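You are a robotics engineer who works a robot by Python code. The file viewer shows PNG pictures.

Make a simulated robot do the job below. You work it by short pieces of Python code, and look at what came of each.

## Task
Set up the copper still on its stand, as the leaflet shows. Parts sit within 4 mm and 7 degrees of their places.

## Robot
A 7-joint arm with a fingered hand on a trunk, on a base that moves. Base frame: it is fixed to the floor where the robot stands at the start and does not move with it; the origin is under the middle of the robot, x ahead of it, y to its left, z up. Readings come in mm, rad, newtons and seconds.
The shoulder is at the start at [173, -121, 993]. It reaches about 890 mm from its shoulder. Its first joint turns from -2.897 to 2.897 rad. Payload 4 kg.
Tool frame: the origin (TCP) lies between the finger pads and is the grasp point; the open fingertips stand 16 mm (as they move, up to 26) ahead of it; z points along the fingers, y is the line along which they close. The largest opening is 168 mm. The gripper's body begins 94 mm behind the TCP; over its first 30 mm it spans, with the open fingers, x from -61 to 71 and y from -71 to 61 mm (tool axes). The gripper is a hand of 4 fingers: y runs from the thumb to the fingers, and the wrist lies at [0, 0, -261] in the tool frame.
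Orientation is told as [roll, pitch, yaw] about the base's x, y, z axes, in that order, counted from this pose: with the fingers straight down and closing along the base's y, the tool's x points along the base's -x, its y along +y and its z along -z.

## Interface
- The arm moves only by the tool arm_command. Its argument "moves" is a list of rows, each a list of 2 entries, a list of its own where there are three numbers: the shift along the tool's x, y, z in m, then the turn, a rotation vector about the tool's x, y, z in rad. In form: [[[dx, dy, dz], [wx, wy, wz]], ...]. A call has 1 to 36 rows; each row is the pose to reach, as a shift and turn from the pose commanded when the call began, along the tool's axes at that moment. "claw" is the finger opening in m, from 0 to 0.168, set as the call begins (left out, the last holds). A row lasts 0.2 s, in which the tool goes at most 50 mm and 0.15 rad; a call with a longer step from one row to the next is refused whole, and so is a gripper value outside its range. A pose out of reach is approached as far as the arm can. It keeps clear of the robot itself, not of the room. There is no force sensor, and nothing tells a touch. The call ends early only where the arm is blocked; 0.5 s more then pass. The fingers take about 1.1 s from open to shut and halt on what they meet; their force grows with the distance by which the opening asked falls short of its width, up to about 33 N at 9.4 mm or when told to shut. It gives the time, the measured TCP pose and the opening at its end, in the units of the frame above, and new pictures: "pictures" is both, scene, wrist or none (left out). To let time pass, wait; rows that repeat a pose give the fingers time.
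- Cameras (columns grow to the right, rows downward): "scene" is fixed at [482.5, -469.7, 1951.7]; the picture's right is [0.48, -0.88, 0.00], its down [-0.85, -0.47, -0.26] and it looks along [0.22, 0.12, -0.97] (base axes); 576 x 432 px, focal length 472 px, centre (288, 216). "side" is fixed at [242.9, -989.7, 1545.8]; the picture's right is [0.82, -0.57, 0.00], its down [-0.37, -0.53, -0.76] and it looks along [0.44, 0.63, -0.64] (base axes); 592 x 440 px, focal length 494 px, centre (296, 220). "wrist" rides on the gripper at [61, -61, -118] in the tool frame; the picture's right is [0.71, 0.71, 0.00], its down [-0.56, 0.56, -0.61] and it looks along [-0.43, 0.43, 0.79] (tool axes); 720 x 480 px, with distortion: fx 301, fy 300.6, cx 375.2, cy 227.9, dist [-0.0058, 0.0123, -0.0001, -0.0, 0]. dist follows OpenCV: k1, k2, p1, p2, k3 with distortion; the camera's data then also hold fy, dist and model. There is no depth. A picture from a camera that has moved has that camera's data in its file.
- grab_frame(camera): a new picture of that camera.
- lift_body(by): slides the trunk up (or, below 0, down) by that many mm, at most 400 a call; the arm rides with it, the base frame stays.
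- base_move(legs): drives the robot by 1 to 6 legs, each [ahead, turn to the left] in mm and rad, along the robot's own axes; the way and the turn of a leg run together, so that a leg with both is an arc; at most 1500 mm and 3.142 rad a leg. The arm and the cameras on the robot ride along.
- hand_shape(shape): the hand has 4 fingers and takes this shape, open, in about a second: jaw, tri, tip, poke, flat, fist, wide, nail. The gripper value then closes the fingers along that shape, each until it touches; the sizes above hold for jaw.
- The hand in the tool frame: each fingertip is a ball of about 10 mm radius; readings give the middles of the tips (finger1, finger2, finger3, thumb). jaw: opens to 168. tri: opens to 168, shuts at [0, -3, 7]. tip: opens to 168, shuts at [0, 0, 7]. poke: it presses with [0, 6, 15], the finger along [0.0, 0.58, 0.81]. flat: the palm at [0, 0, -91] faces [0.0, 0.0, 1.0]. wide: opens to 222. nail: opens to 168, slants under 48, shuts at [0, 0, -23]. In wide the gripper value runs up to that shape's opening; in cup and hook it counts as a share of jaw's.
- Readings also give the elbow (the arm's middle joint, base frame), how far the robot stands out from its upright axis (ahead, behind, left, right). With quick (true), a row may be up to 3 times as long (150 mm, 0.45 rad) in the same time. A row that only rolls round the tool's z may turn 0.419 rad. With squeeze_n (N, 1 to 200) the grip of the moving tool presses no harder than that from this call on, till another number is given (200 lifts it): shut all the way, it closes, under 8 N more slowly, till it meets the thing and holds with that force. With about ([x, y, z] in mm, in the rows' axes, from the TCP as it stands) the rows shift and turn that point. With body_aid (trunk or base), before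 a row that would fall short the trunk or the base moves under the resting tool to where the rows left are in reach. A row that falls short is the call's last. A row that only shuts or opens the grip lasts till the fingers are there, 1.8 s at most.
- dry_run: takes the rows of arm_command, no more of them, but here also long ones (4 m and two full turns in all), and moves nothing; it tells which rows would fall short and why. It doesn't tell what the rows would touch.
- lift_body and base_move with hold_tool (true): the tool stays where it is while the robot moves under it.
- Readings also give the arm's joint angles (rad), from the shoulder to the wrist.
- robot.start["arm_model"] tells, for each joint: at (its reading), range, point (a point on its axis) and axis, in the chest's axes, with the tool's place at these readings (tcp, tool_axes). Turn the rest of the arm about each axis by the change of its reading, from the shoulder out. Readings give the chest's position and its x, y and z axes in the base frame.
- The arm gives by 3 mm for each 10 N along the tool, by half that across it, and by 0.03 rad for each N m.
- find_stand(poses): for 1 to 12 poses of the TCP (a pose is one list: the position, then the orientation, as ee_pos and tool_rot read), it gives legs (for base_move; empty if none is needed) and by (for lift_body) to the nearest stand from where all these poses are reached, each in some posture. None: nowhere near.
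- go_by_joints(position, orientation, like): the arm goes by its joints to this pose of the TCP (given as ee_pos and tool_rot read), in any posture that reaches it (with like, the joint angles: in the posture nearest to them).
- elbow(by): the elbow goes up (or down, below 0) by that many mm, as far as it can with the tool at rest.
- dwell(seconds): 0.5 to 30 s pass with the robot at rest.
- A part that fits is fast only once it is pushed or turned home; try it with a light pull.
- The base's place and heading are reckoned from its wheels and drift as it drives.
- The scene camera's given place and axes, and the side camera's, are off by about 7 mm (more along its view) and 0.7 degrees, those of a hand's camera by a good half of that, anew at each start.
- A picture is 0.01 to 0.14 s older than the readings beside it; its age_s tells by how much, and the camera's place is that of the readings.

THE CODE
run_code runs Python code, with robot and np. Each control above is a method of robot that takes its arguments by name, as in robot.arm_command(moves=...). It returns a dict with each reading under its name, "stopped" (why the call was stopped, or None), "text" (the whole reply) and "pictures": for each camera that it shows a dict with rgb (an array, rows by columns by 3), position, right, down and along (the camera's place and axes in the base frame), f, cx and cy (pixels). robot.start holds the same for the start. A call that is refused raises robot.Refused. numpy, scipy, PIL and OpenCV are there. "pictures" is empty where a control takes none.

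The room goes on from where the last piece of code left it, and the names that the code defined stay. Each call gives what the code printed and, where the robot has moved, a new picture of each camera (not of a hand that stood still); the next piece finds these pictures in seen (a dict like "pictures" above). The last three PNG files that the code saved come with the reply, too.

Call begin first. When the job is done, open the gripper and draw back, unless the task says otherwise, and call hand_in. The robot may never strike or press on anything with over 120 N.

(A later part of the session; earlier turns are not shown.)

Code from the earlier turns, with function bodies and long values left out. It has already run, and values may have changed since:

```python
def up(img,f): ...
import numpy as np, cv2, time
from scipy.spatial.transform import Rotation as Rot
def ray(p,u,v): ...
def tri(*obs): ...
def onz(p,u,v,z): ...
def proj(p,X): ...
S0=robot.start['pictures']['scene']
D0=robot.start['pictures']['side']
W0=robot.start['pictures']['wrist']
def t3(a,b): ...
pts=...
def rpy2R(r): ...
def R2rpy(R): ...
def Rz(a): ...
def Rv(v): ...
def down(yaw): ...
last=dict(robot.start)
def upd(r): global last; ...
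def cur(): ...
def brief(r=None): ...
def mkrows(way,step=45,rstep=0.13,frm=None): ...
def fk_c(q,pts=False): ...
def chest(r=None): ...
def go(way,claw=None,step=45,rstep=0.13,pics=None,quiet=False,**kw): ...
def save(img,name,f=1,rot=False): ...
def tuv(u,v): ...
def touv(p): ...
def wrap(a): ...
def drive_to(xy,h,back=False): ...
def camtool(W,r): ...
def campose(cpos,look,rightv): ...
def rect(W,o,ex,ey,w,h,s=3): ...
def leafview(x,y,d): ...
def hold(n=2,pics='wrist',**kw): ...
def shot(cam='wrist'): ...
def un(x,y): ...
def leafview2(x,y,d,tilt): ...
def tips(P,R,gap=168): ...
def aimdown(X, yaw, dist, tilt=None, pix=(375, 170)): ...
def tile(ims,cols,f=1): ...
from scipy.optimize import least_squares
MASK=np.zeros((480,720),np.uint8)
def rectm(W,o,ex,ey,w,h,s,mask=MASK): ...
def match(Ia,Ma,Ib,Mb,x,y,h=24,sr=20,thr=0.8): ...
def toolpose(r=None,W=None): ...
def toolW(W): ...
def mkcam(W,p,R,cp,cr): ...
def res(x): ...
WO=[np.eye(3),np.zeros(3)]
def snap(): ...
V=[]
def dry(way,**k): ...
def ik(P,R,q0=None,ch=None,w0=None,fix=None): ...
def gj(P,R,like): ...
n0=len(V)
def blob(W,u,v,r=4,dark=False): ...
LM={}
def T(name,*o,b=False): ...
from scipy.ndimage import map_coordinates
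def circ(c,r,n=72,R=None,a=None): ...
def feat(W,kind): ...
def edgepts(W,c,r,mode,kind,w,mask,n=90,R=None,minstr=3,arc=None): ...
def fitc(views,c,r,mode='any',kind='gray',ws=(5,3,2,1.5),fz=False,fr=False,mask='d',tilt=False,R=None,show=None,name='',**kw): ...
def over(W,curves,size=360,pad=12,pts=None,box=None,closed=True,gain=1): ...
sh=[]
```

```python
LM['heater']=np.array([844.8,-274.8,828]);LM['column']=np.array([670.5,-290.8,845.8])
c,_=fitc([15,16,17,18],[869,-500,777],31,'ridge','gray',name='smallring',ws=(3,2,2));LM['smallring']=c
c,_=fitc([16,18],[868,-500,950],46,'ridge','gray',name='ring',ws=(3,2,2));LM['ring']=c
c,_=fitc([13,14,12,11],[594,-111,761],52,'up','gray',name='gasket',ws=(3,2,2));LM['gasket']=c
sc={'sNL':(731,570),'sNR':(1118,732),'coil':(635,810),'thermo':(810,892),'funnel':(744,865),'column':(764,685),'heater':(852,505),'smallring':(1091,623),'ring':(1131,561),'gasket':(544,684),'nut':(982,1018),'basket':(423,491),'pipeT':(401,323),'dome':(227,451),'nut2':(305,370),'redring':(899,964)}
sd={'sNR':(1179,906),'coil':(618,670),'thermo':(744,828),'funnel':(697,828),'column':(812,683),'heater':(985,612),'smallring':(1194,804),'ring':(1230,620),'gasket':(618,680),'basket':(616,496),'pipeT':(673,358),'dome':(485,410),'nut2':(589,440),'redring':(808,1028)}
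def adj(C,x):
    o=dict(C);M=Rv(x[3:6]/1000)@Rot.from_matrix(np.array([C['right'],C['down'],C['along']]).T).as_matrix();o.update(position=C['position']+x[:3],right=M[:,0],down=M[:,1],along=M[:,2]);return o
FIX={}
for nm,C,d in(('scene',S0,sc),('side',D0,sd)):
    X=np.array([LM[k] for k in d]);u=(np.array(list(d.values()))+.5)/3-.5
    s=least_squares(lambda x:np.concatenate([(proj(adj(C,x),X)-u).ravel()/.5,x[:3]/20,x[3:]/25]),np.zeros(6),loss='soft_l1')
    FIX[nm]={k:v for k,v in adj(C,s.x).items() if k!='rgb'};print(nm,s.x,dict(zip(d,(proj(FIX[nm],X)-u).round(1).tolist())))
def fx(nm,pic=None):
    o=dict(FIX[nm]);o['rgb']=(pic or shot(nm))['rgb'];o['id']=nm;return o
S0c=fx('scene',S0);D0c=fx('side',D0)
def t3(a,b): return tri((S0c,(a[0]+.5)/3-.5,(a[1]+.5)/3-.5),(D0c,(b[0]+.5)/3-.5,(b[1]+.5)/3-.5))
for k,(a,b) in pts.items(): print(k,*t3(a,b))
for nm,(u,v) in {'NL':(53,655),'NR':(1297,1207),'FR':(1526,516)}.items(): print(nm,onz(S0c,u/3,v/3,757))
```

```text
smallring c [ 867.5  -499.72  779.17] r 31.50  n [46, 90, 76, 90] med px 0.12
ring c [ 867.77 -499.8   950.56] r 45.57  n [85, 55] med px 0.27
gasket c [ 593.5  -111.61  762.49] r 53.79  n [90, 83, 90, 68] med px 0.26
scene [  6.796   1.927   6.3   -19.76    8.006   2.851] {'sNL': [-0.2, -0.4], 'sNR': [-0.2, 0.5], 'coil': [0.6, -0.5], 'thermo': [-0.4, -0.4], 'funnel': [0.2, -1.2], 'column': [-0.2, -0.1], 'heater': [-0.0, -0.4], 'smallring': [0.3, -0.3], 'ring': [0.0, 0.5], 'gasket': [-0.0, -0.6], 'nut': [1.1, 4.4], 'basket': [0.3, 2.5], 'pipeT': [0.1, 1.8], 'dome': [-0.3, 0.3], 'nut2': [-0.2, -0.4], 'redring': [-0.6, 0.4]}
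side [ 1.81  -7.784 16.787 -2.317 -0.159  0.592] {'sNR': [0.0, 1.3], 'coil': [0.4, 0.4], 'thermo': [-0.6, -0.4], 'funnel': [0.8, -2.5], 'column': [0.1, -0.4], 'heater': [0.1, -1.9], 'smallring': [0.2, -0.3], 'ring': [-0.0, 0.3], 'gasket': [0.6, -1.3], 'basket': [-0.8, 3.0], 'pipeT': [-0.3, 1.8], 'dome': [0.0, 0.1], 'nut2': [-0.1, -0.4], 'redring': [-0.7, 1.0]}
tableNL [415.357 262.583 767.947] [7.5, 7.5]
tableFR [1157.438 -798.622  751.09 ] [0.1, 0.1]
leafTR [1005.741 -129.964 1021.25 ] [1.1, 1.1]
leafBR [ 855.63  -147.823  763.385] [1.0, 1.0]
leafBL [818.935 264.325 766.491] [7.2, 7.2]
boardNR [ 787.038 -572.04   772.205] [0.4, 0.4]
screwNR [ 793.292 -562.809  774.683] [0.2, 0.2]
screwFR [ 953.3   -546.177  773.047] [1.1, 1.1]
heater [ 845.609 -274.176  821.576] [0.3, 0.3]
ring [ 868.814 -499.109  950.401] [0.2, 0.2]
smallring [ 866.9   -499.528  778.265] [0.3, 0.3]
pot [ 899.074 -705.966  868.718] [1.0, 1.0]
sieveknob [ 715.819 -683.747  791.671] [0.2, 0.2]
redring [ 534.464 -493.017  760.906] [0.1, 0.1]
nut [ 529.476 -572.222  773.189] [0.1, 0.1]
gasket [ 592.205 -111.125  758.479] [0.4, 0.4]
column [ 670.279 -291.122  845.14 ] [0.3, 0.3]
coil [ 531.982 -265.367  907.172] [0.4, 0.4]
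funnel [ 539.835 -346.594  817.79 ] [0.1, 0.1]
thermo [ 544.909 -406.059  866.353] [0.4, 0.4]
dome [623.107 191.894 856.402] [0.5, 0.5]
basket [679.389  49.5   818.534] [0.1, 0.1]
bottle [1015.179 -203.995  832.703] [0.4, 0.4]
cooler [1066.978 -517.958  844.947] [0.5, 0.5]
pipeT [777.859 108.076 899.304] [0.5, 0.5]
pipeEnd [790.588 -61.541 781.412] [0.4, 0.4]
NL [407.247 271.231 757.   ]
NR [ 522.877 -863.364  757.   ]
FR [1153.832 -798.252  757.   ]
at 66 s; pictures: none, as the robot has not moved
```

```python
TO=np.array([407.,271.]);th=np.arctan2(522.9-407.2,271.2+863.4);TU=np.array([np.cos(th),np.sin(th)]);TV=np.array([-TU[1],TU[0]]);print(th)
way=[(np.array([700,-480,1150.]),down(-0.6)),(np.array([540,-640,1200.]),down(-0.7))]
if dry(way): go(way)
ims=[];ws=[]
def crop(C,X,h,size=360):
    u=proj(C,X)[0];return over(C,[],size=size,box=(u[0],u[1],h))
def grip(mm,n=1,sq=None,pics=None):
    kw={} if sq is None else dict(squeeze_n=sq)
    return hold(n,pics,claw=mm/1000,**kw)
for shp,gaps in (('jaw',(168,90,45,0)),('tip',(90,45,0)),('tri',(45,)),('nail',(90,48,25,0))):
    upd(robot.hand_shape(shape=shp))
    for g in gaps:
        grip(g);print(shp,g,last['finger_gap'],last['fingertips'])
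        C=fx('side');ims.append(crop(C,cur()[0]+[0,0,70],130));ws.append(shot()['rgb'])
save(tile(ims,4),'a.png');save(tile(ws,3,0.66),'b.png')
```

```text
0.10162298487481311
every row is in reach
t 68.5 pos [539.8, -640.1, 1202.0] rot [0.0, 0.002, -0.691] gap 167.8 q [1.302, -0.051, 0.175, 1.141, -0.005, 1.826, -2.021] base [273.0, -173.6, 0.106] chestz 1103.1 stop None
jaw 168 167.8 [[93.3, -0.4, 7.5], [0.3, 93.6, 7.4], [-92.8, 0.0, 7.2], [-0.6, -92.8, 7.4]]
jaw 90 88.8 [[54.5, 0.3, 6.4], [0.6, 54.0, 6.7], [-54.4, -0.1, 6.8], [-0.8, -53.5, 6.8]]
jaw 45 45.3 [[27.8, -0.4, 4.3], [-0.2, 27.5, 3.8], [-27.3, 0.4, 3.5], [0.4, -29.9, 5.1]]
jaw 0 0.2 [[10.5, 0.1, 7.7], [0.4, 9.2, 6.5], [-10.1, -0.2, 8.3], [0.5, -8.1, 7.3]]
tip 90 89.7 [[124.0, -0.2, -13.4], [-0.4, 54.0, 7.5], [-123.4, 0.4, -12.4], [0.1, -54.2, 7.2]]
tip 45 45.7 [[124.0, -0.2, -13.4], [-0.2, 30.1, 6.5], [-123.4, 0.4, -12.4], [0.2, -32.1, 6.5]]
tip 0 0.0 [[117.6, -0.3, -7.2], [0.9, 7.3, 4.1], [-117.9, 0.1, -8.6], [-0.7, -3.2, 4.9]]
tri 45 43.7 [[31.6, 0.4, 6.2], [-0.2, 32.0, 6.5], [-31.4, 0.1, 6.3], [-0.5, -31.1, 7.3]]
nail 90 88.3 [[124.3, -0.3, -11.4], [0.2, 52.8, 6.6], [-123.7, -0.5, -11.2], [0.8, -54.2, 6.6]]
nail 48 48.6 [[123.1, 0.6, -12.1], [0.2, 33.0, -22.9], [-123.0, -0.7, -12.4], [0.4, -33.5, -22.2]]
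nail 25 24.4 [[123.7, -0.5, -13.6], [-0.4, 21.3, -24.0], [-123.8, 0.2, -11.3], [0.1, -21.0, -23.3]]
nail 0 0.1 [[117.7, -0.8, -7.8], [0.0, 6.8, -24.6], [-118.2, 0.0, -8.4], [0.3, -5.5, -24.5]]
at 93 s; pictures: scene, wrist, side, a.png, b.png
```

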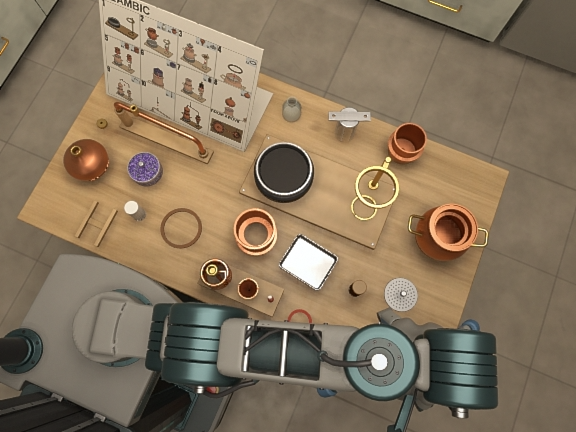

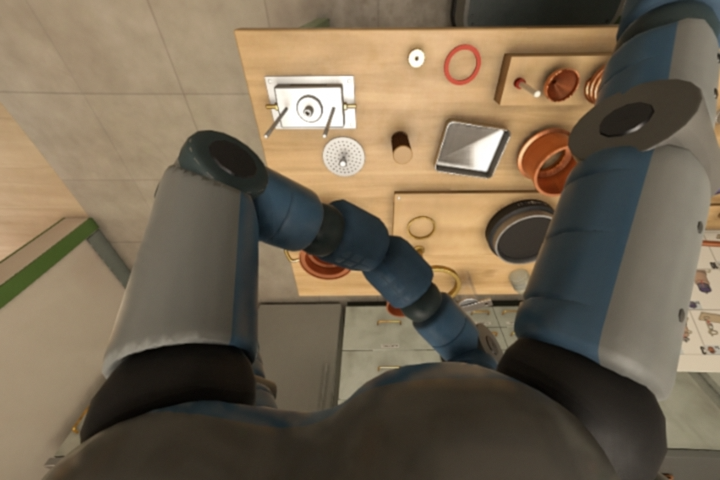

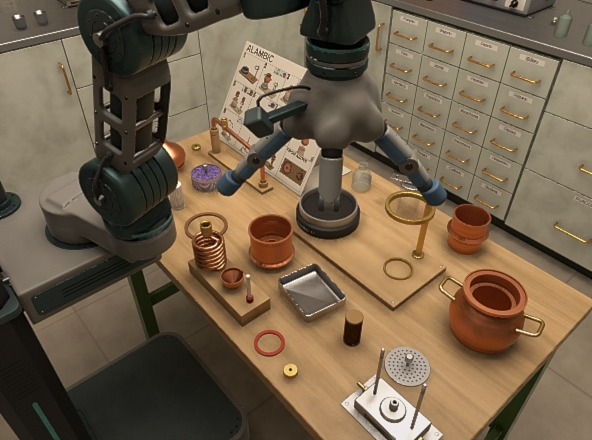

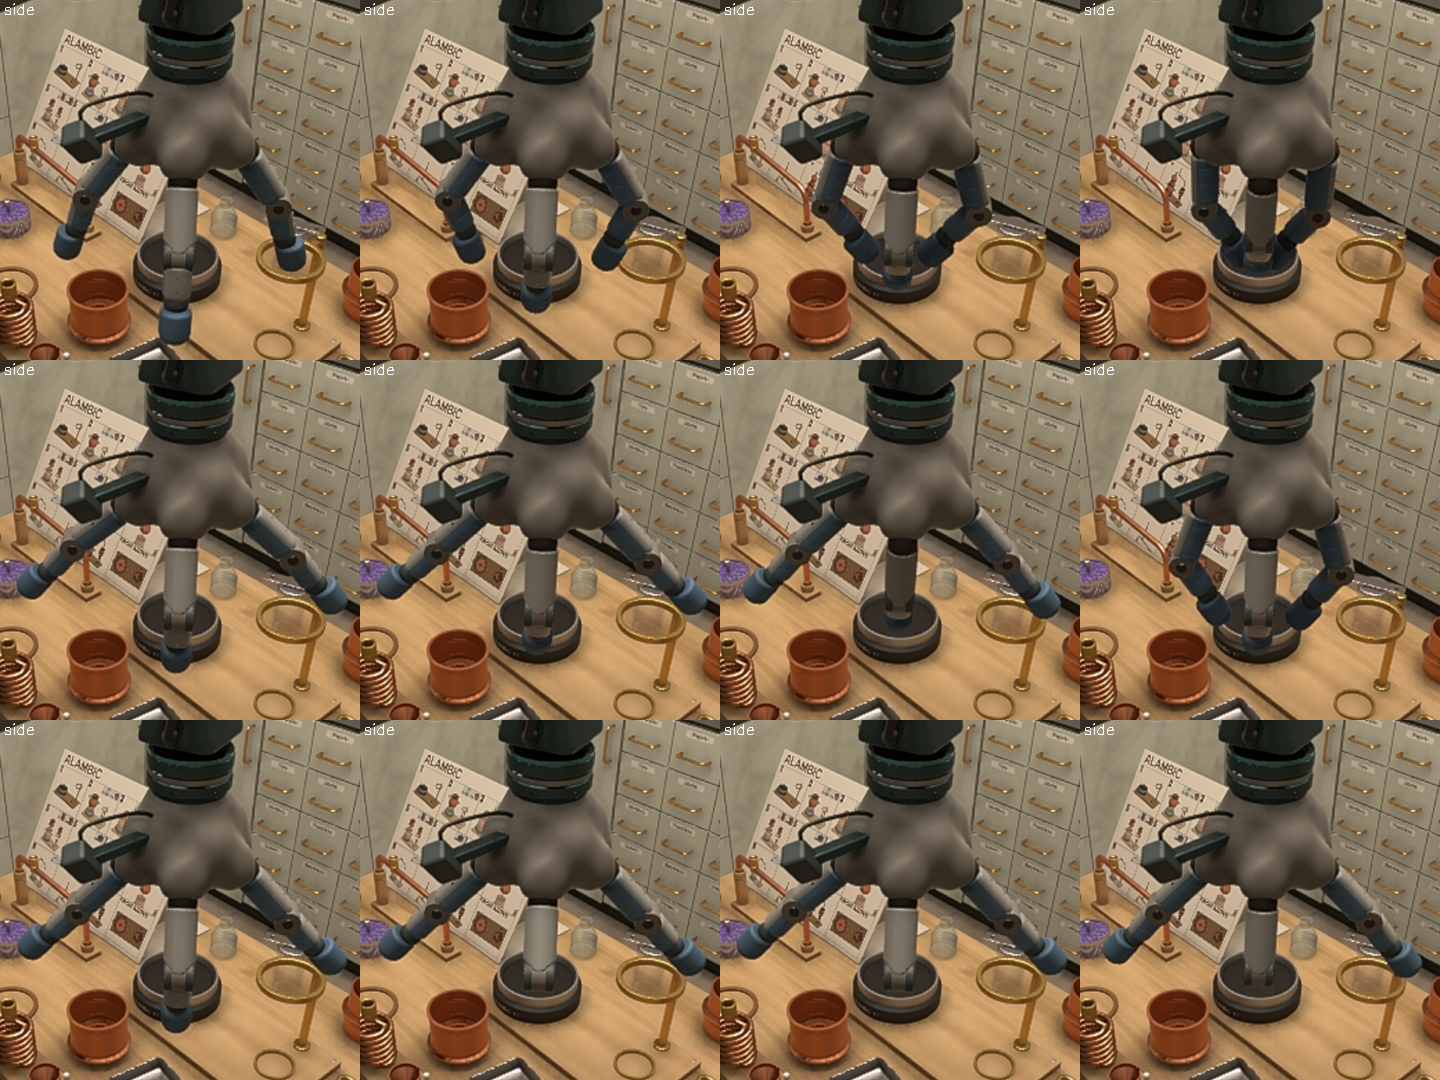

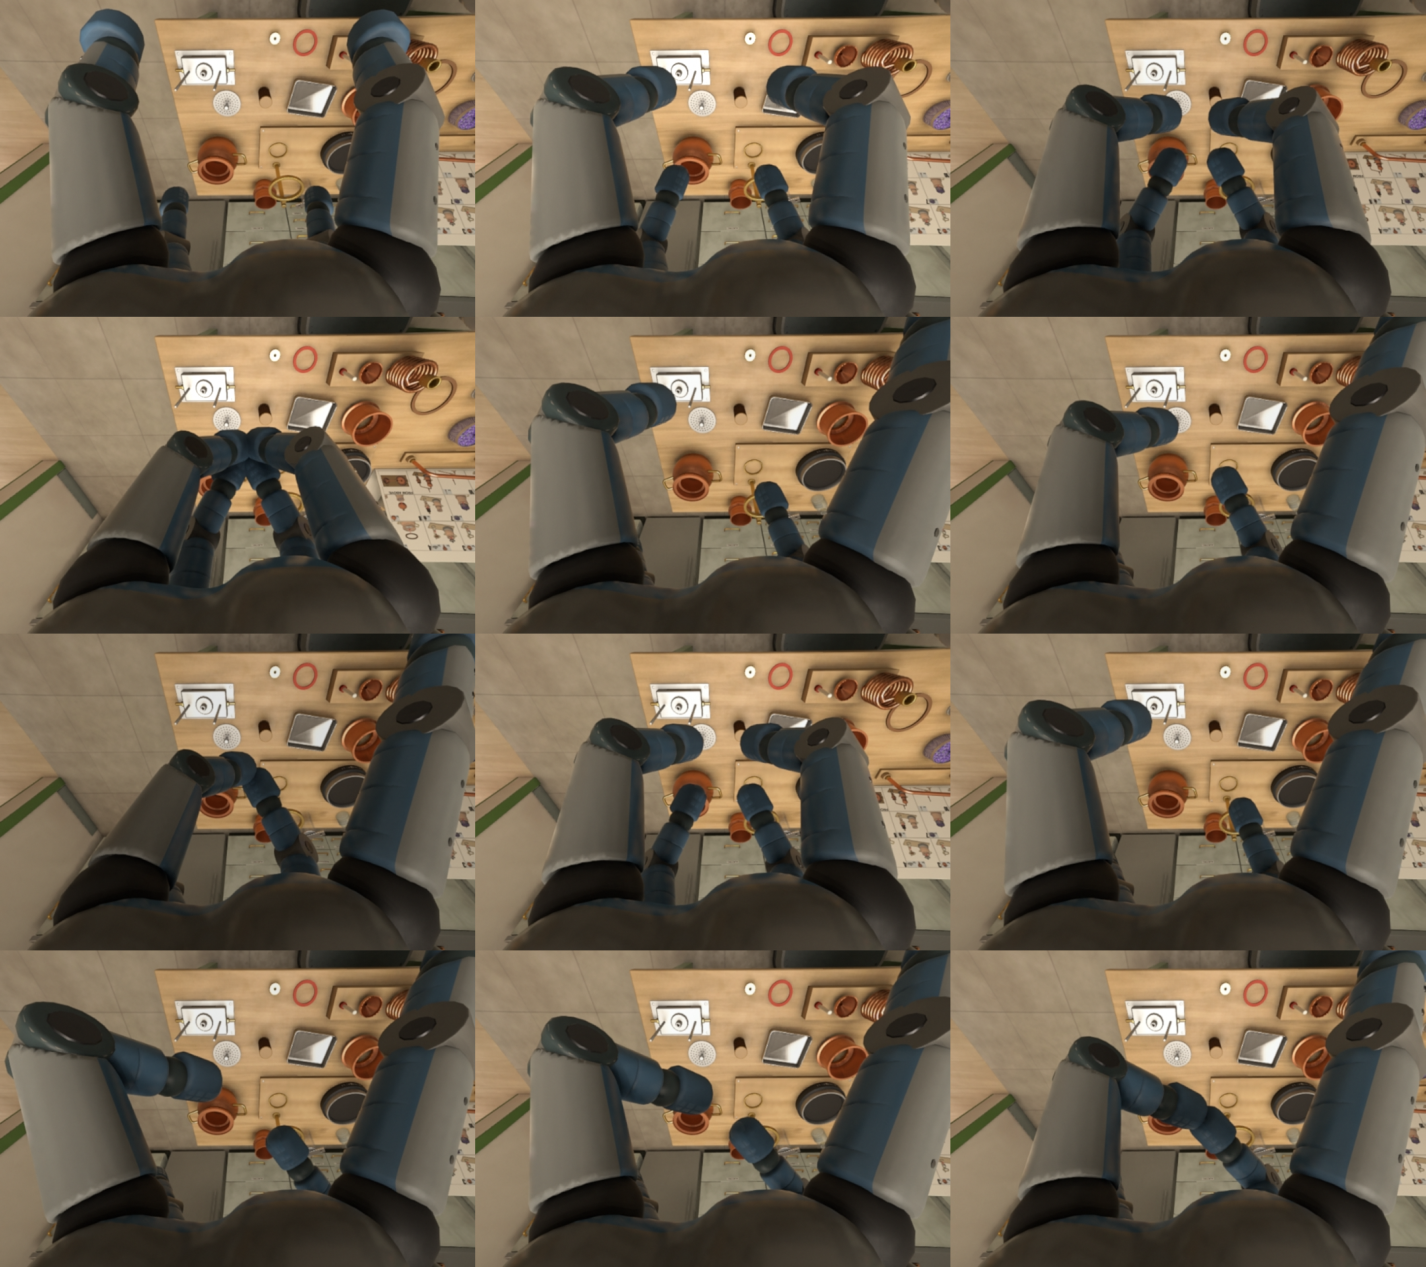

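```python
p,R=toolpose();C=fx('side');u0=proj(C,cur()[0]+[0,0,70])[0]
def onplane(C,u,v,p,n):
    o,d=ray(C,u,v);return o+d*((p-o)@n)/(d@n)
def tl(x,y,off=0):
    u=u0+(np.array([x,y])-180)*260/360;return (R.T@(onplane(C,u[0],u[1],p+R[:,1]*off,R[:,1])-p)).round(1)
for nm,a,b in (('168',(281,208),(79,201)),('90',(275,211),(85,204)),('45',(263,215),(100,207)),('0',(238,217),(122,212)),('spread',(296,194),(70,189))): print(nm,tl(*a,-10),tl(*b,-10))
print('tips',tl(291,255),tl(68,246))
print('prox start 168',tl(252,158),tl(115,160),' 0',tl(238,168),tl(124,165))
print('wrist ring',tl(146,55),tl(234,58),'body',tl(125,110),tl(250,118),tl(262,145))
upd(robot.hand_shape(shape='jaw'));grip(60,3)
C=fx('side');save(crop(C,cur()[0]+[0,0,110],160,1100),'a.png');print(last['fingertips'])
```

```text
168 [-80.3 -10.  -55.2] [ 79.9 -10.  -52.6]
90 [-76.  -10.  -52.1] [ 75.2 -10.  -49.9]
45 [-67.2 -10.  -47.8] [ 63.1 -10.  -47.8]
0 [-47.8 -10.  -44.7] [ 45.3 -10.  -43.9]
spread [-89.9 -10.  -68.8] [ 86.6 -10.  -63.6]
tips [-97.    0.   -1.5] [93.6  0.   1.5]
prox start 168 [-53.9  -0.  -92.9] [ 51.4   0.  -85.8]  0 [-44.2  -0.  -83.6] [ 44.4   0.  -81.7]
wrist ring [  28.4    0.  -170.7] [ -32.6    0.  -170.8] body [  43.4    0.  -128.4] [ -48.6    0.  -126.1] [ -60.     0.  -104.4]
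[[38.8, -0.2, 7.8], [-0.1, 38.1, 7.6], [-38.8, 0.2, 6.9], [-0.8, -38.9, 7.4]]
at 97 s; pictures: scene, wrist, side, a.png
```

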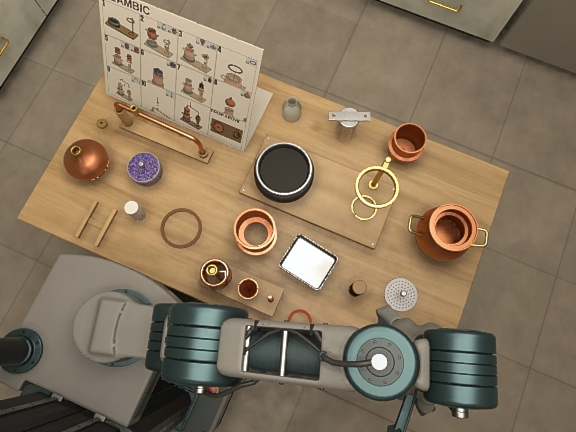

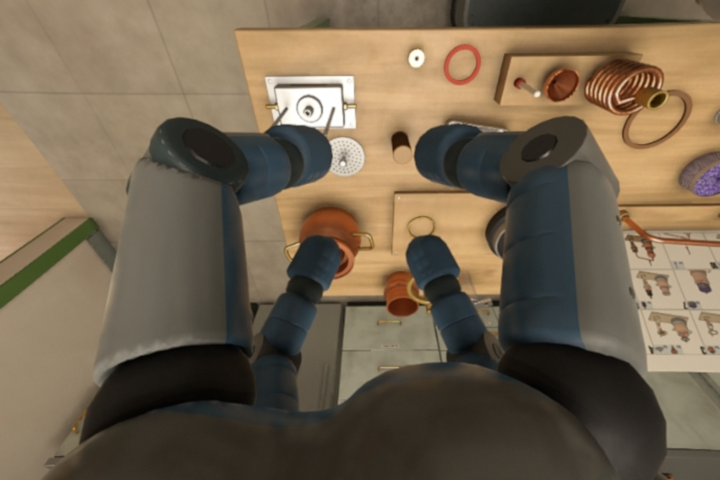

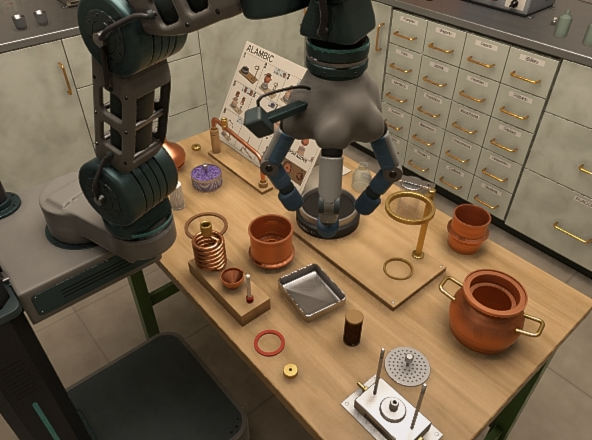

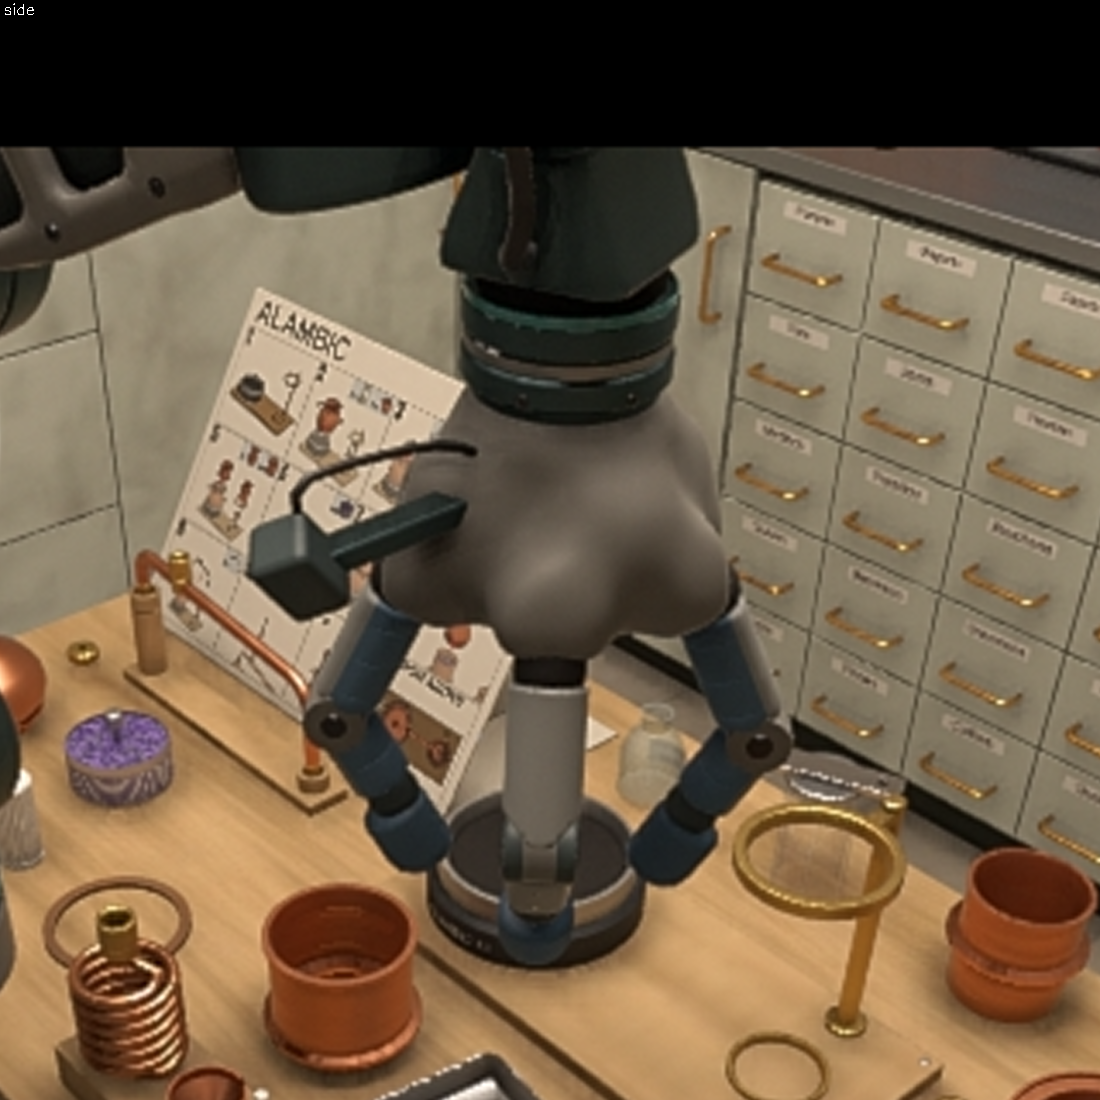

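```python
for nm,(u,v) in {'footL':(452,1040),'footM':(462,1046),'footR':(487,1028)}.items():
    X=onz(D0c,u/3,v/3,0);print(nm,X,touv(X))
print('table corners',touv([522.9,-863.4]),touv([1153.8,-798.3]))
for k in ('coil','funnel','thermo','column','gasket','basket','dome','pipeT','heater','ring'): print(k,touv(LM[k]).round(),LM[k][2].round())
for k,p in {'bottle':(1015,-204),'cooler':(1067,-518),'pot':(899,-706),'sieve':(716,-684),'base':last['robot x, y, heading']}.items(): print(k,touv(p).round())
X=onz(W0,432,140,0);print(X,touv(X))
for nm,a,b in (('rod1',(1175,1003),(1148,1046)),('rod2',(1323,1049),(1273,1155)),('brownjar',(1078,863),(1062,950)),('whitejar',(394,623),(523,553)),('barL',(1001,347),(1186,528)),('barR',(1098,349),(1290,556)),('trayc1',(903,706),(940,792)),('trayc2',(1012,775),(1038,895)),('trayc3',(952,868),(922,950)),('trayc4',(838,795),(838,832)),('rackFR',(851,868),(808,897)),('rackNR',(818,947),(727,944))):
    X,e=t3(a,b);LM[nm]=X;print(nm,X,touv(X).round(),e)
```

```text
footL [434.249 223.359   0.   ] [ 22.275 -50.159]
footM [441.023 207.806   0.   ] [ 27.437 -66.32 ]
footR [477.421 215.196   0.   ] [ 64.397 -62.66 ]
table corners [    0.219 -1140.305] [  634.469 -1139.545]
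coil [  71. -546.] 906.0
funnel [  72. -628.] 823.0
thermo [  69. -686.] 866.0
column [ 205. -586.] 846.0
gasket [ 147. -400.] 762.0
basket [ 244. -249.] 811.0
dome [ 206. -101.] 856.0
pipeT [ 350. -200.] 895.0
heater [ 380. -587.] 828.0
ring [ 380. -814.] 951.0
bottle [ 557. -534.]
cooler [ 577. -852.]
pot [  390. -1022.]
sieve [ 211. -981.]
base [-178. -429.]
[455.848 220.863   0.   ] [ 43.51  -54.834]
rod1 [ 613.456 -686.791  900.175] [ 108. -974.] [13.3, 13.3]
rod2 [ 623.494 -781.682  916.25 ] [  109. -1069.] [0.1, 0.1]
brownjar [ 669.523 -578.068  830.833] [ 175. -871.] [0.2, 0.2]
whitejar [570.041   1.907 829.572] [ 135. -284.] [0.1, 0.1]
barL [1015.526 -321.478  863.361] [ 545. -651.] [1.4, 1.4]
barR [1057.197 -394.484  860.958] [ 579. -728.] [0.7, 0.7]
trayc1 [ 718.416 -391.784  787.929] [ 243. -691.] [3.3, 3.3]
trayc2 [ 716.781 -501.544  778.297] [ 230. -800.] [0.8, 0.8]
trayc3 [ 623.752 -494.012  777.391] [ 138. -783.] [0.5, 0.5]
trayc4 [ 629.543 -383.156  790.946] [ 155. -673.] [1.1, 1.1]
rackFR [ 581.488 -421.172  789.605] [ 103. -706.] [0.2, 0.2]
rackNR [ 513.506 -429.154  795.798] [  35. -707.] [0.2, 0.2]
at 97 s; pictures: none, as the robot has not moved
```

```python
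grip(168)
def w2o(p): return WO[0].T@(np.array(p,float)-WO[1])
def woyaw(): return np.arctan2(WO[0][1,0],WO[0][0,0])
way=[(np.array([660,-330,1200.]),down(-0.7)),(np.array([680,-150,1200.]),down(-0.7))]
if dry(way): go(way)
upd(robot.base_move(legs=[[-90,0]]));brief()
r=drive_to(tuv(-268,-740),th)
```

```text
every row is in reach
t 100.8 pos [680.5, -151.2, 1200.2] rot [-0.003, -0.008, -0.703] gap 167.5 q [0.154, -0.187, -0.473, 1.789, -0.031, 1.822, -0.7] base [273.0, -173.6, 0.106] chestz 1103.7 stop None
t 102.3 pos [592.6, -159.0, 1198.7] rot [0.0, -0.004, -0.706] gap 167.5 q [0.155, -0.19, -0.473, 1.791, -0.019, 1.82, -0.71] base [184.4, -181.8, 0.102] chestz 1103.9 stop None
[[0, -1.5731363909838767], [312.11903570113265, 0], [0, 1.5727593758586895]]
t 112.1 pos [604.3, -472.3, 1200.6] rot [0.001, -0.006, -0.709] gap 167.5 q [0.157, -0.19, -0.471, 1.787, -0.019, 1.82, -0.71] base [198.8, -491.2, 0.097] chestz 1103.6 stop None
at 112 s; pictures: scene, wrist, side
```

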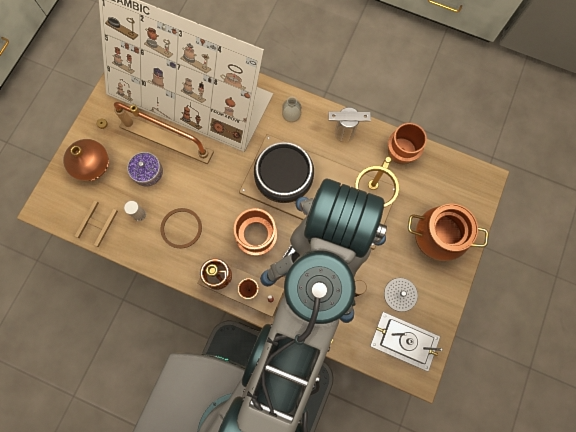

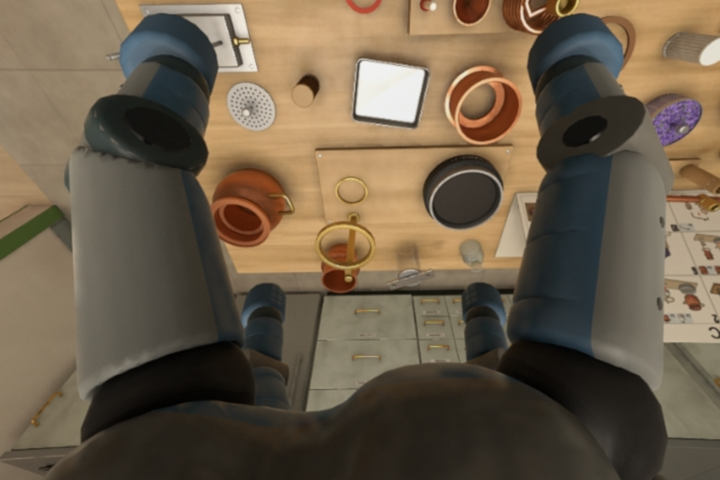

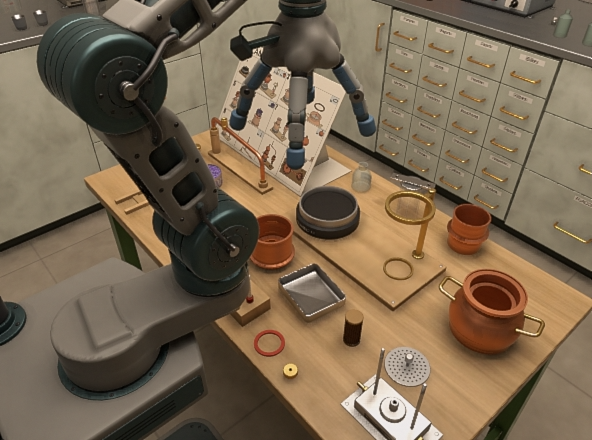

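```python
def cur():
    p,R=toolpose();return WO[0]@p+WO[1],WO[0]@R
def chestw():
    c,Rc=chest();return WO[0]@c+WO[1],WO[0]@Rc
_ik=ik
def ikw(P,R,q0=None,**k): return _ik(P,R,q0,ch=k.pop('ch',None) or chestw(),**k)
def gjw(P,R,like): return gj(w2o(P),WO[0].T@R,like)
def brief(r=None):
    r=r or last;p,R=cur()
    print('t',r['time'],'W',p.round(1),'rpy',R2rpy(R).round(3),'gap',r['finger_gap'],'q',r['joint angles'],'chestz',r['chest position'][2],'stop',r['stopped'])
REFC={'heater':(LM['heater'],68.4,'ridge','gray'),'smallring':(LM['smallring'],31.5,'ridge','gray'),'ring':(LM['ring'],45.6,'ridge','gray'),'column':(LM['column'],47.6,'ridge','gray')}
def xf(W,x):
    M=Rz(x[2]/1000);c0=np.array([850,-390,0.]);t=c0-M@c0+[x[0],x[1],0];o=dict(W)
    for k in('right','down','along'): o[k]=M@W[k]
    o['position']=M@W['position']+t
    if 'tp' in W: o['tp']=M@W['tp']+t;o['tR']=M@W['tR']
    return o,M,t
def reloc(ids,refs,x0=(0,0,0),ws=(6,4,2.5,2),show=None):
    x=np.array(x0,float)
    for w in ws:
        E=[(i,k,edgepts(xf(V[i],x)[0],*REFC[k],w,V[i].get('mask',MASK))) for i in ids for k in refs]
        def f(x):
            Ws={i:xf(V[i],x)[0] for i in ids}
            return np.concatenate([((proj(Ws[i],circ(REFC[k][0],REFC[k][1],a=e[0]))-e[1])*e[2]).sum(1) for i,k,e in E if len(e[0])])
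        s=least_squares(f,x,loss='cauchy',f_scale=max(.3,w/5));x=s.x
    print('reloc',x,'med',np.median(np.abs(s.fun)),[(i,k,len(e[0])) for i,k,e in E])
    for i in ids: V[i],M,t=xf(V[i],x)
    WO[0],WO[1]=M@WO[0],M@WO[1]+t
    if show is not None:
        for i in ids: show.append(over(V[i],[circ(*REFC[k][:2]) for k in refs],size=700))
W=snap();sh=[]
print(proj(W,LM['heater']),proj(W,LM['smallring']))
reloc([W['id']],['heater','smallring','ring','column'],show=sh)
c,Rc=chestw();print('base uv',touv(c),c)
_,_,JPt,_=fk_c(np.array(last['joint angles']),True);J=(Rc@JPt.T).T+c;print(J)
C=fx('side')
sh.append(over(C,[circ([*J[1,:2],z],55) for z in (J[0,2],J[0,2]+40)]+[circ([*J[0,:2],J[0,2]],75)],size=700))
save(tile(sh,2),'a.png')
```

```text
[[463.472 208.935]] [[350.816 198.05 ]]
reloc [15.883  0.031 -7.723] med 0.1746667683499753 [(19, 'heater', 76), (19, 'smallring', 72), (19, 'ring', 90), (19, 'column', 70)]
base uv [-268.946 -735.045] [ 214.01  -487.537 1103.6  ]
[[ 273.745 -482.031  943.894]
 [ 439.386 -492.834 1023.875]
 [ 439.393 -492.842 1103.675]
 [ 353.127 -503.666 1353.661]
 [ 547.274 -479.352 1441.777]
 [ 619.002 -468.939 1460.614]
 [ 619.426 -469.198 1390.616]]
at 112 s; pictures: a.png
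```

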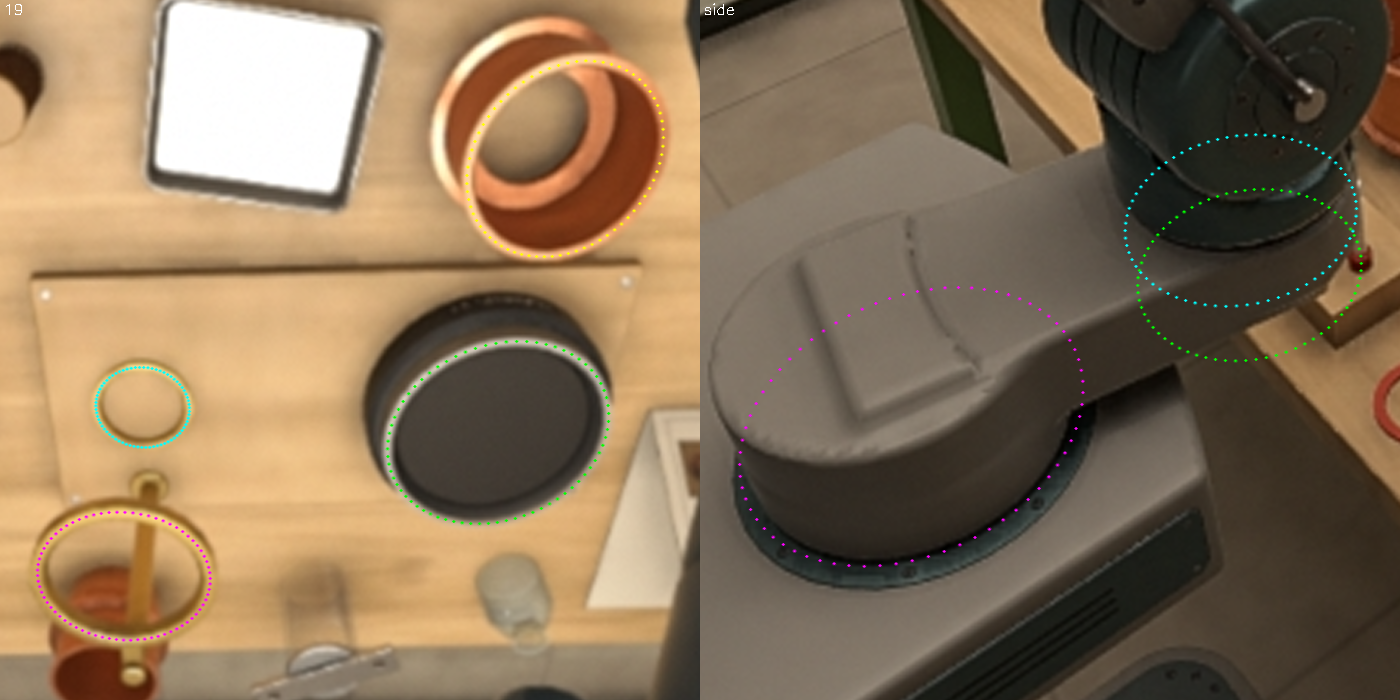

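```python
upd(robot.base_move(legs=[[135,0]]));brief()
hold(1,None);W=snap();ids=[W['id']]
for P,yaw in [((860,-380,1090),-0.7),((930,-330,1060),0.1)]:
    way=[(np.array(P,float),down(yaw))]
    if dry(way): go(way);hold(1,None);ids.append(snap()['id'])
reloc(ids,['heater','smallring','ring','column'])
print('base uv',touv(chestw()[0]))
```

```text
t 119.3 W [ 739.6 -459.8 1199.7] rpy [ 0.    -0.006 -0.717] gap 167.5 q [0.157, -0.19, -0.469, 1.787, -0.019, 1.82, -0.71] chestz 1104.0 stop stopped in leg 1: the robot was blocked; the commanded pose is now the measured one
every row is in reach
t 122.2 W [ 857.9 -379.8 1090.4] rpy [-0.003  0.003 -0.697] gap 167.5 q [0.017, -0.187, -0.049, 1.803, -0.002, 1.393, -0.611] chestz 1104.0 stop None
every row is in reach
t 124.4 W [ 931.1 -329.3 1060.2] rpy [ 0.002 -0.002  0.102] gap 167.5 q [0.052, -0.309, 0.284, 1.497, -0.012, 1.358, -1.312] chestz 1104.0 stop None
reloc [0.384 1.453 6.554] med 0.19307679579342102 [(20, 'heater', 90), (20, 'smallring', 78), (20, 'ring', 90), (20, 'column', 35), (21, 'heater', 81), (21, 'smallring', 70), (21, 'ring', 36), (21, 'column', 0), (22, 'heater', 59), (22, 'smallring', 0), (22, 'ring', 0), (22, 'column', 0)]
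base uv [-148.093 -739.18 ]
at 125 s; pictures: scene, wrist, side
```

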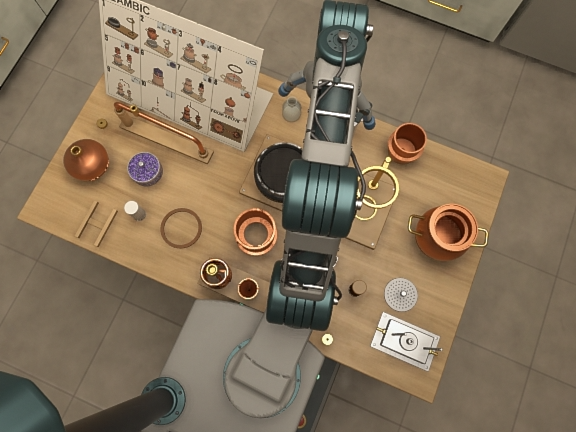

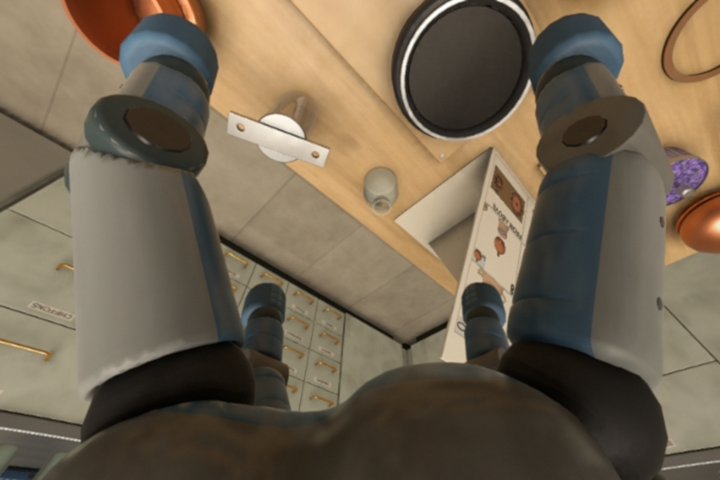

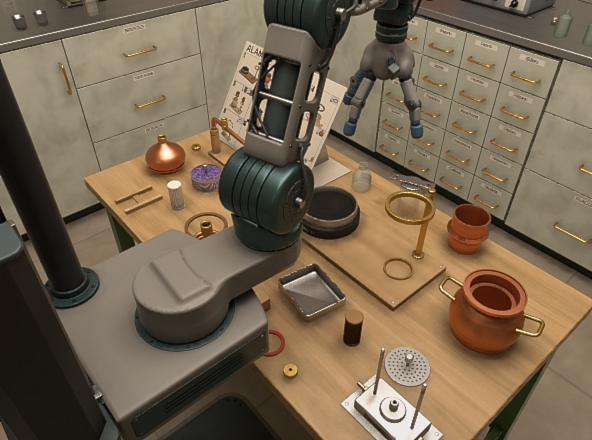

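```python
S=fx('scene');D=fx('side')
a=S['rgb'][200:432,120:400];b=S0['rgb'][200:432,120:400]
save(np.hstack([up(a,3),up(b,3)]),'a.png')
save(up(D['rgb'][150:440,0:400],4),'b.png')
print(last['text'])
```

```text
time: 124.7
ee_pos: [915.0, -328.9, 1059.8]
tool_rot: [0.005, -0.004, 0.107]
finger_gap: 167.5
shape: jaw
fingertips: [[94.1, 0.1, 7.0], [-0.2, 94.2, 5.5], [-94.4, -0.6, 7.2], [0.4, -93.8, 7.4]]
joint angles: [0.052, -0.309, 0.284, 1.499, -0.012, 1.356, -1.311]
elbow: [645.9, -430.7, 1348.5]
joints allow a turn about the tool's z of: [4.538, -1.745]
trunk travel left (down, up): [-588.0, 2.0]
robot x, y, heading: [318.1, -482.6, 0.102]
stands out: [714.0, 258.0, 267.0, 267.0]
chest position: [318.5, -481.6, 1104.0]
chest axes: [[0.9951, 0.0985, 0.0], [-0.0985, 0.9951, -0.0001], [0.0, 0.0001, 1.0]]
at 125 s; pictures: a.png, b.png
```

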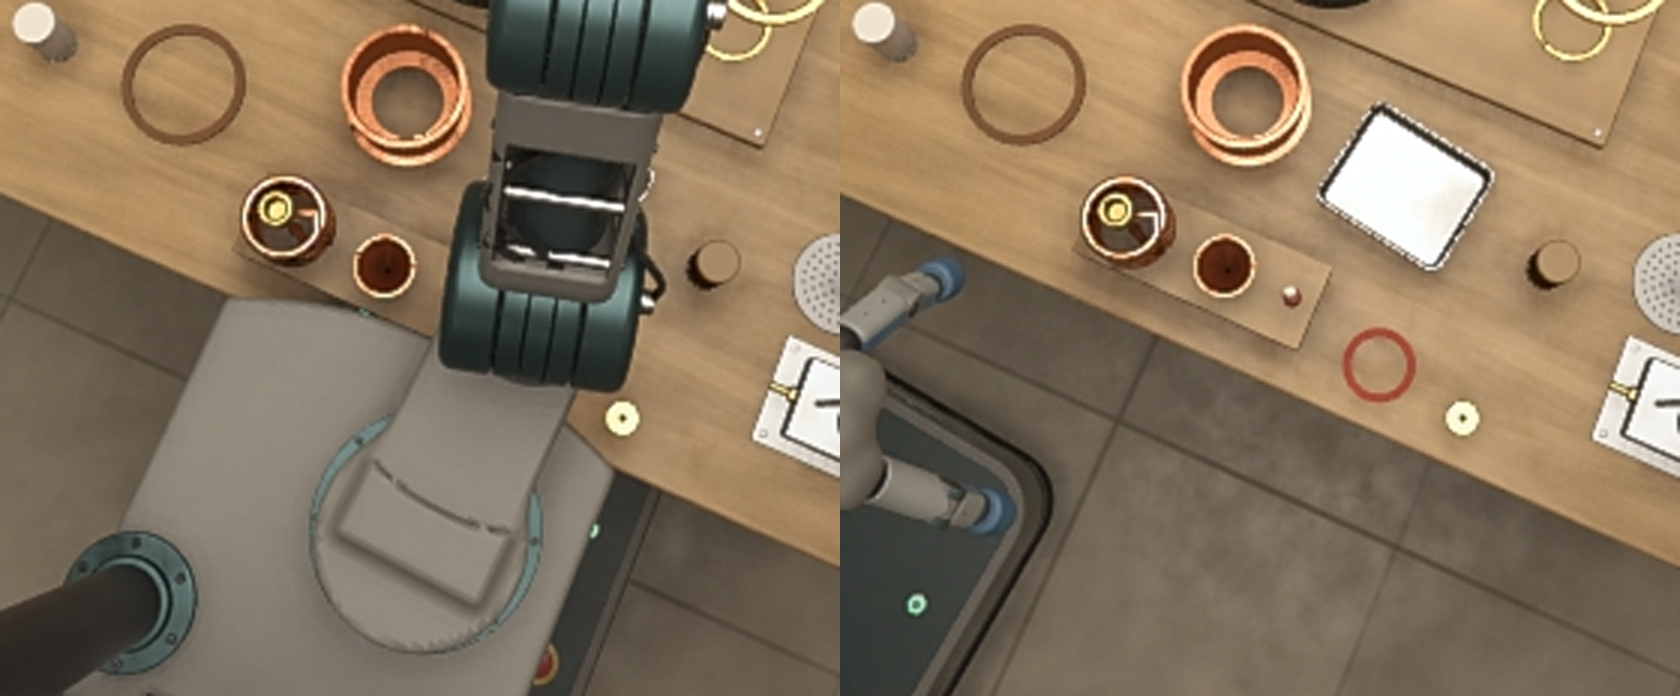

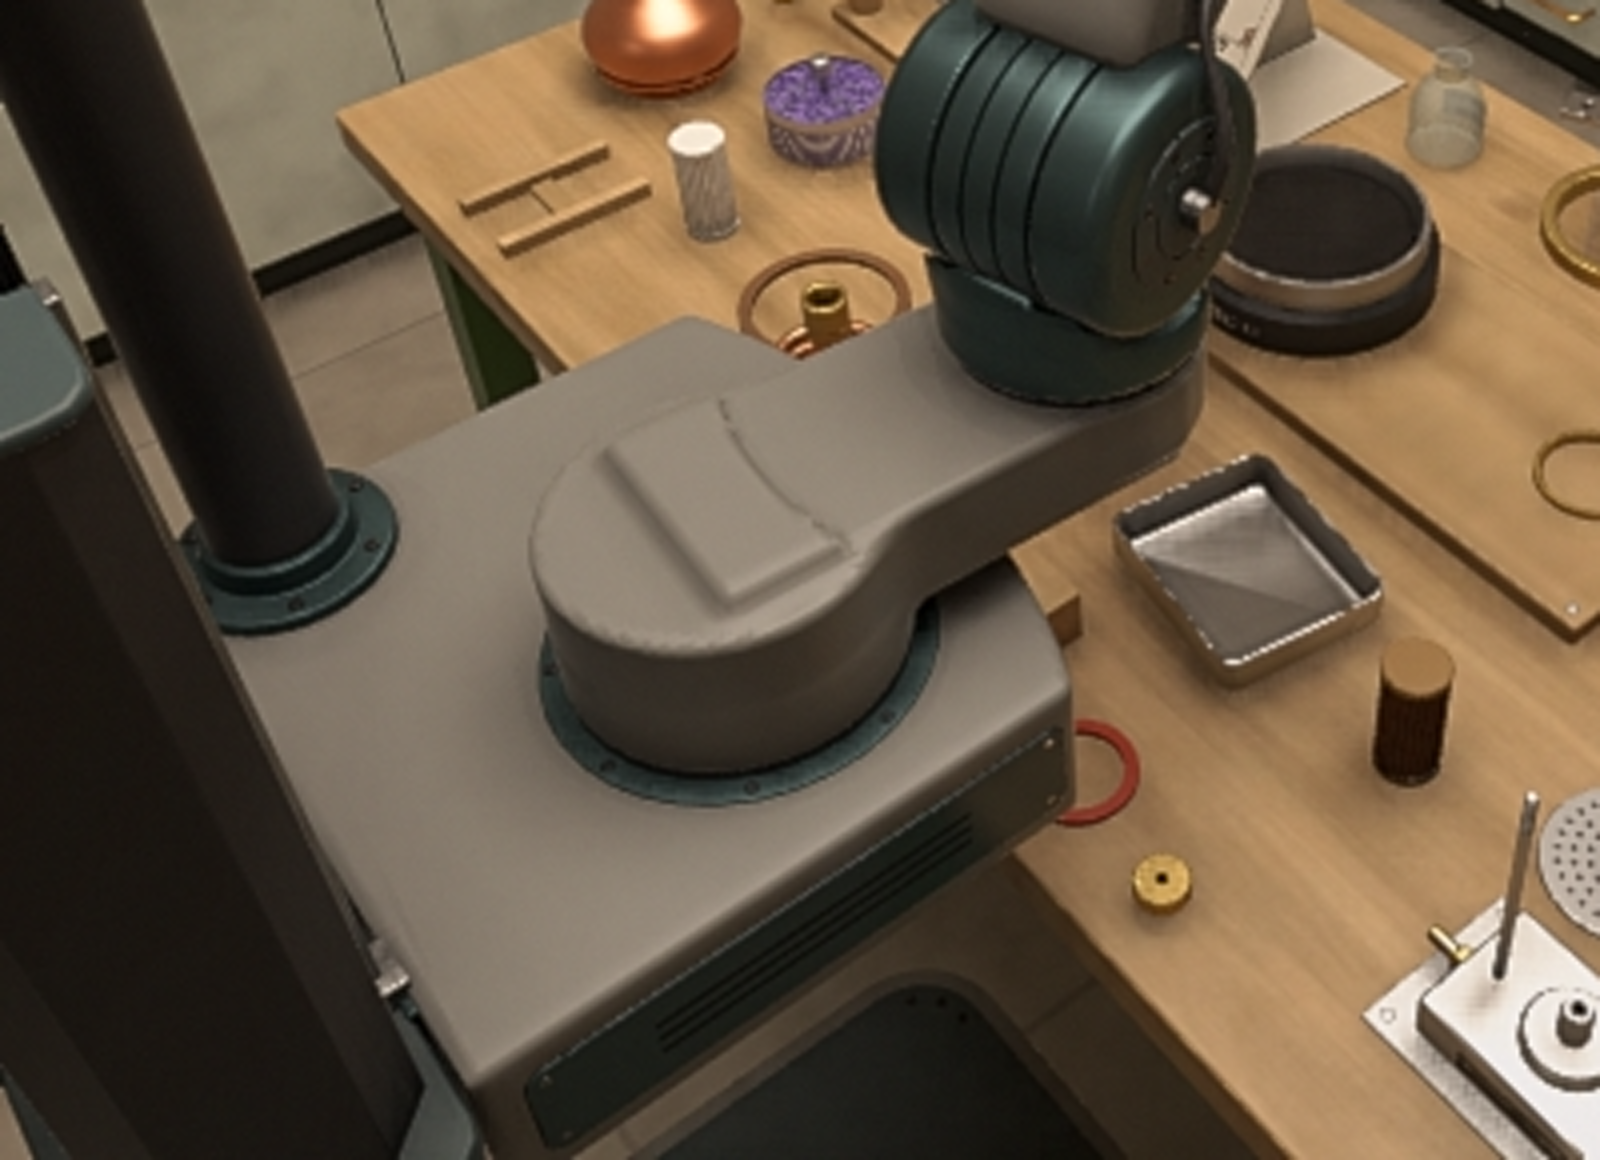

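```python
a,e=tri((S,196,299.3),(D,172.5,229));print(a,touv(a),e)
b,e=tri((S,324,356),(D,266,322.5));print(b,touv(b),e)
for u,v in ((365,312),(430,340),(300,303)):
    X=onz(S,u/3+120,v/3+200,b[2]);print('front',touv(X))
n=np.array([*TV,0]);X=onplane(D,1072/4,150+812/4,b,n);print('bottom',X,touv(X))
X=onplane(D,556/4,150+1150/4,b,n);print('bottom',X,touv(X))
d=np.abs(S['rgb'].astype(int)-S0['rgb'].astype(int)).mean(2)
save(up(np.clip(d*5,0,255).astype(np.uint8),2.5),'a.png')
```

```text
[ 460.263 -274.674  933.643] [  -2.37  -548.262] [0.1, 0.1]
[ 489.39  -567.996  933.926] [  -3.149 -843.026] [1.3, 1.3]
front [  27.264 -641.939]
front [  27.687 -692.291]
front [  14.73 -596.88]
bottom [ 488.107 -568.127  852.985] [  -4.439 -843.026]
bottom [ 255.31  -591.866  868.329] [-238.443 -843.026]
at 125 s; pictures: a.png
```

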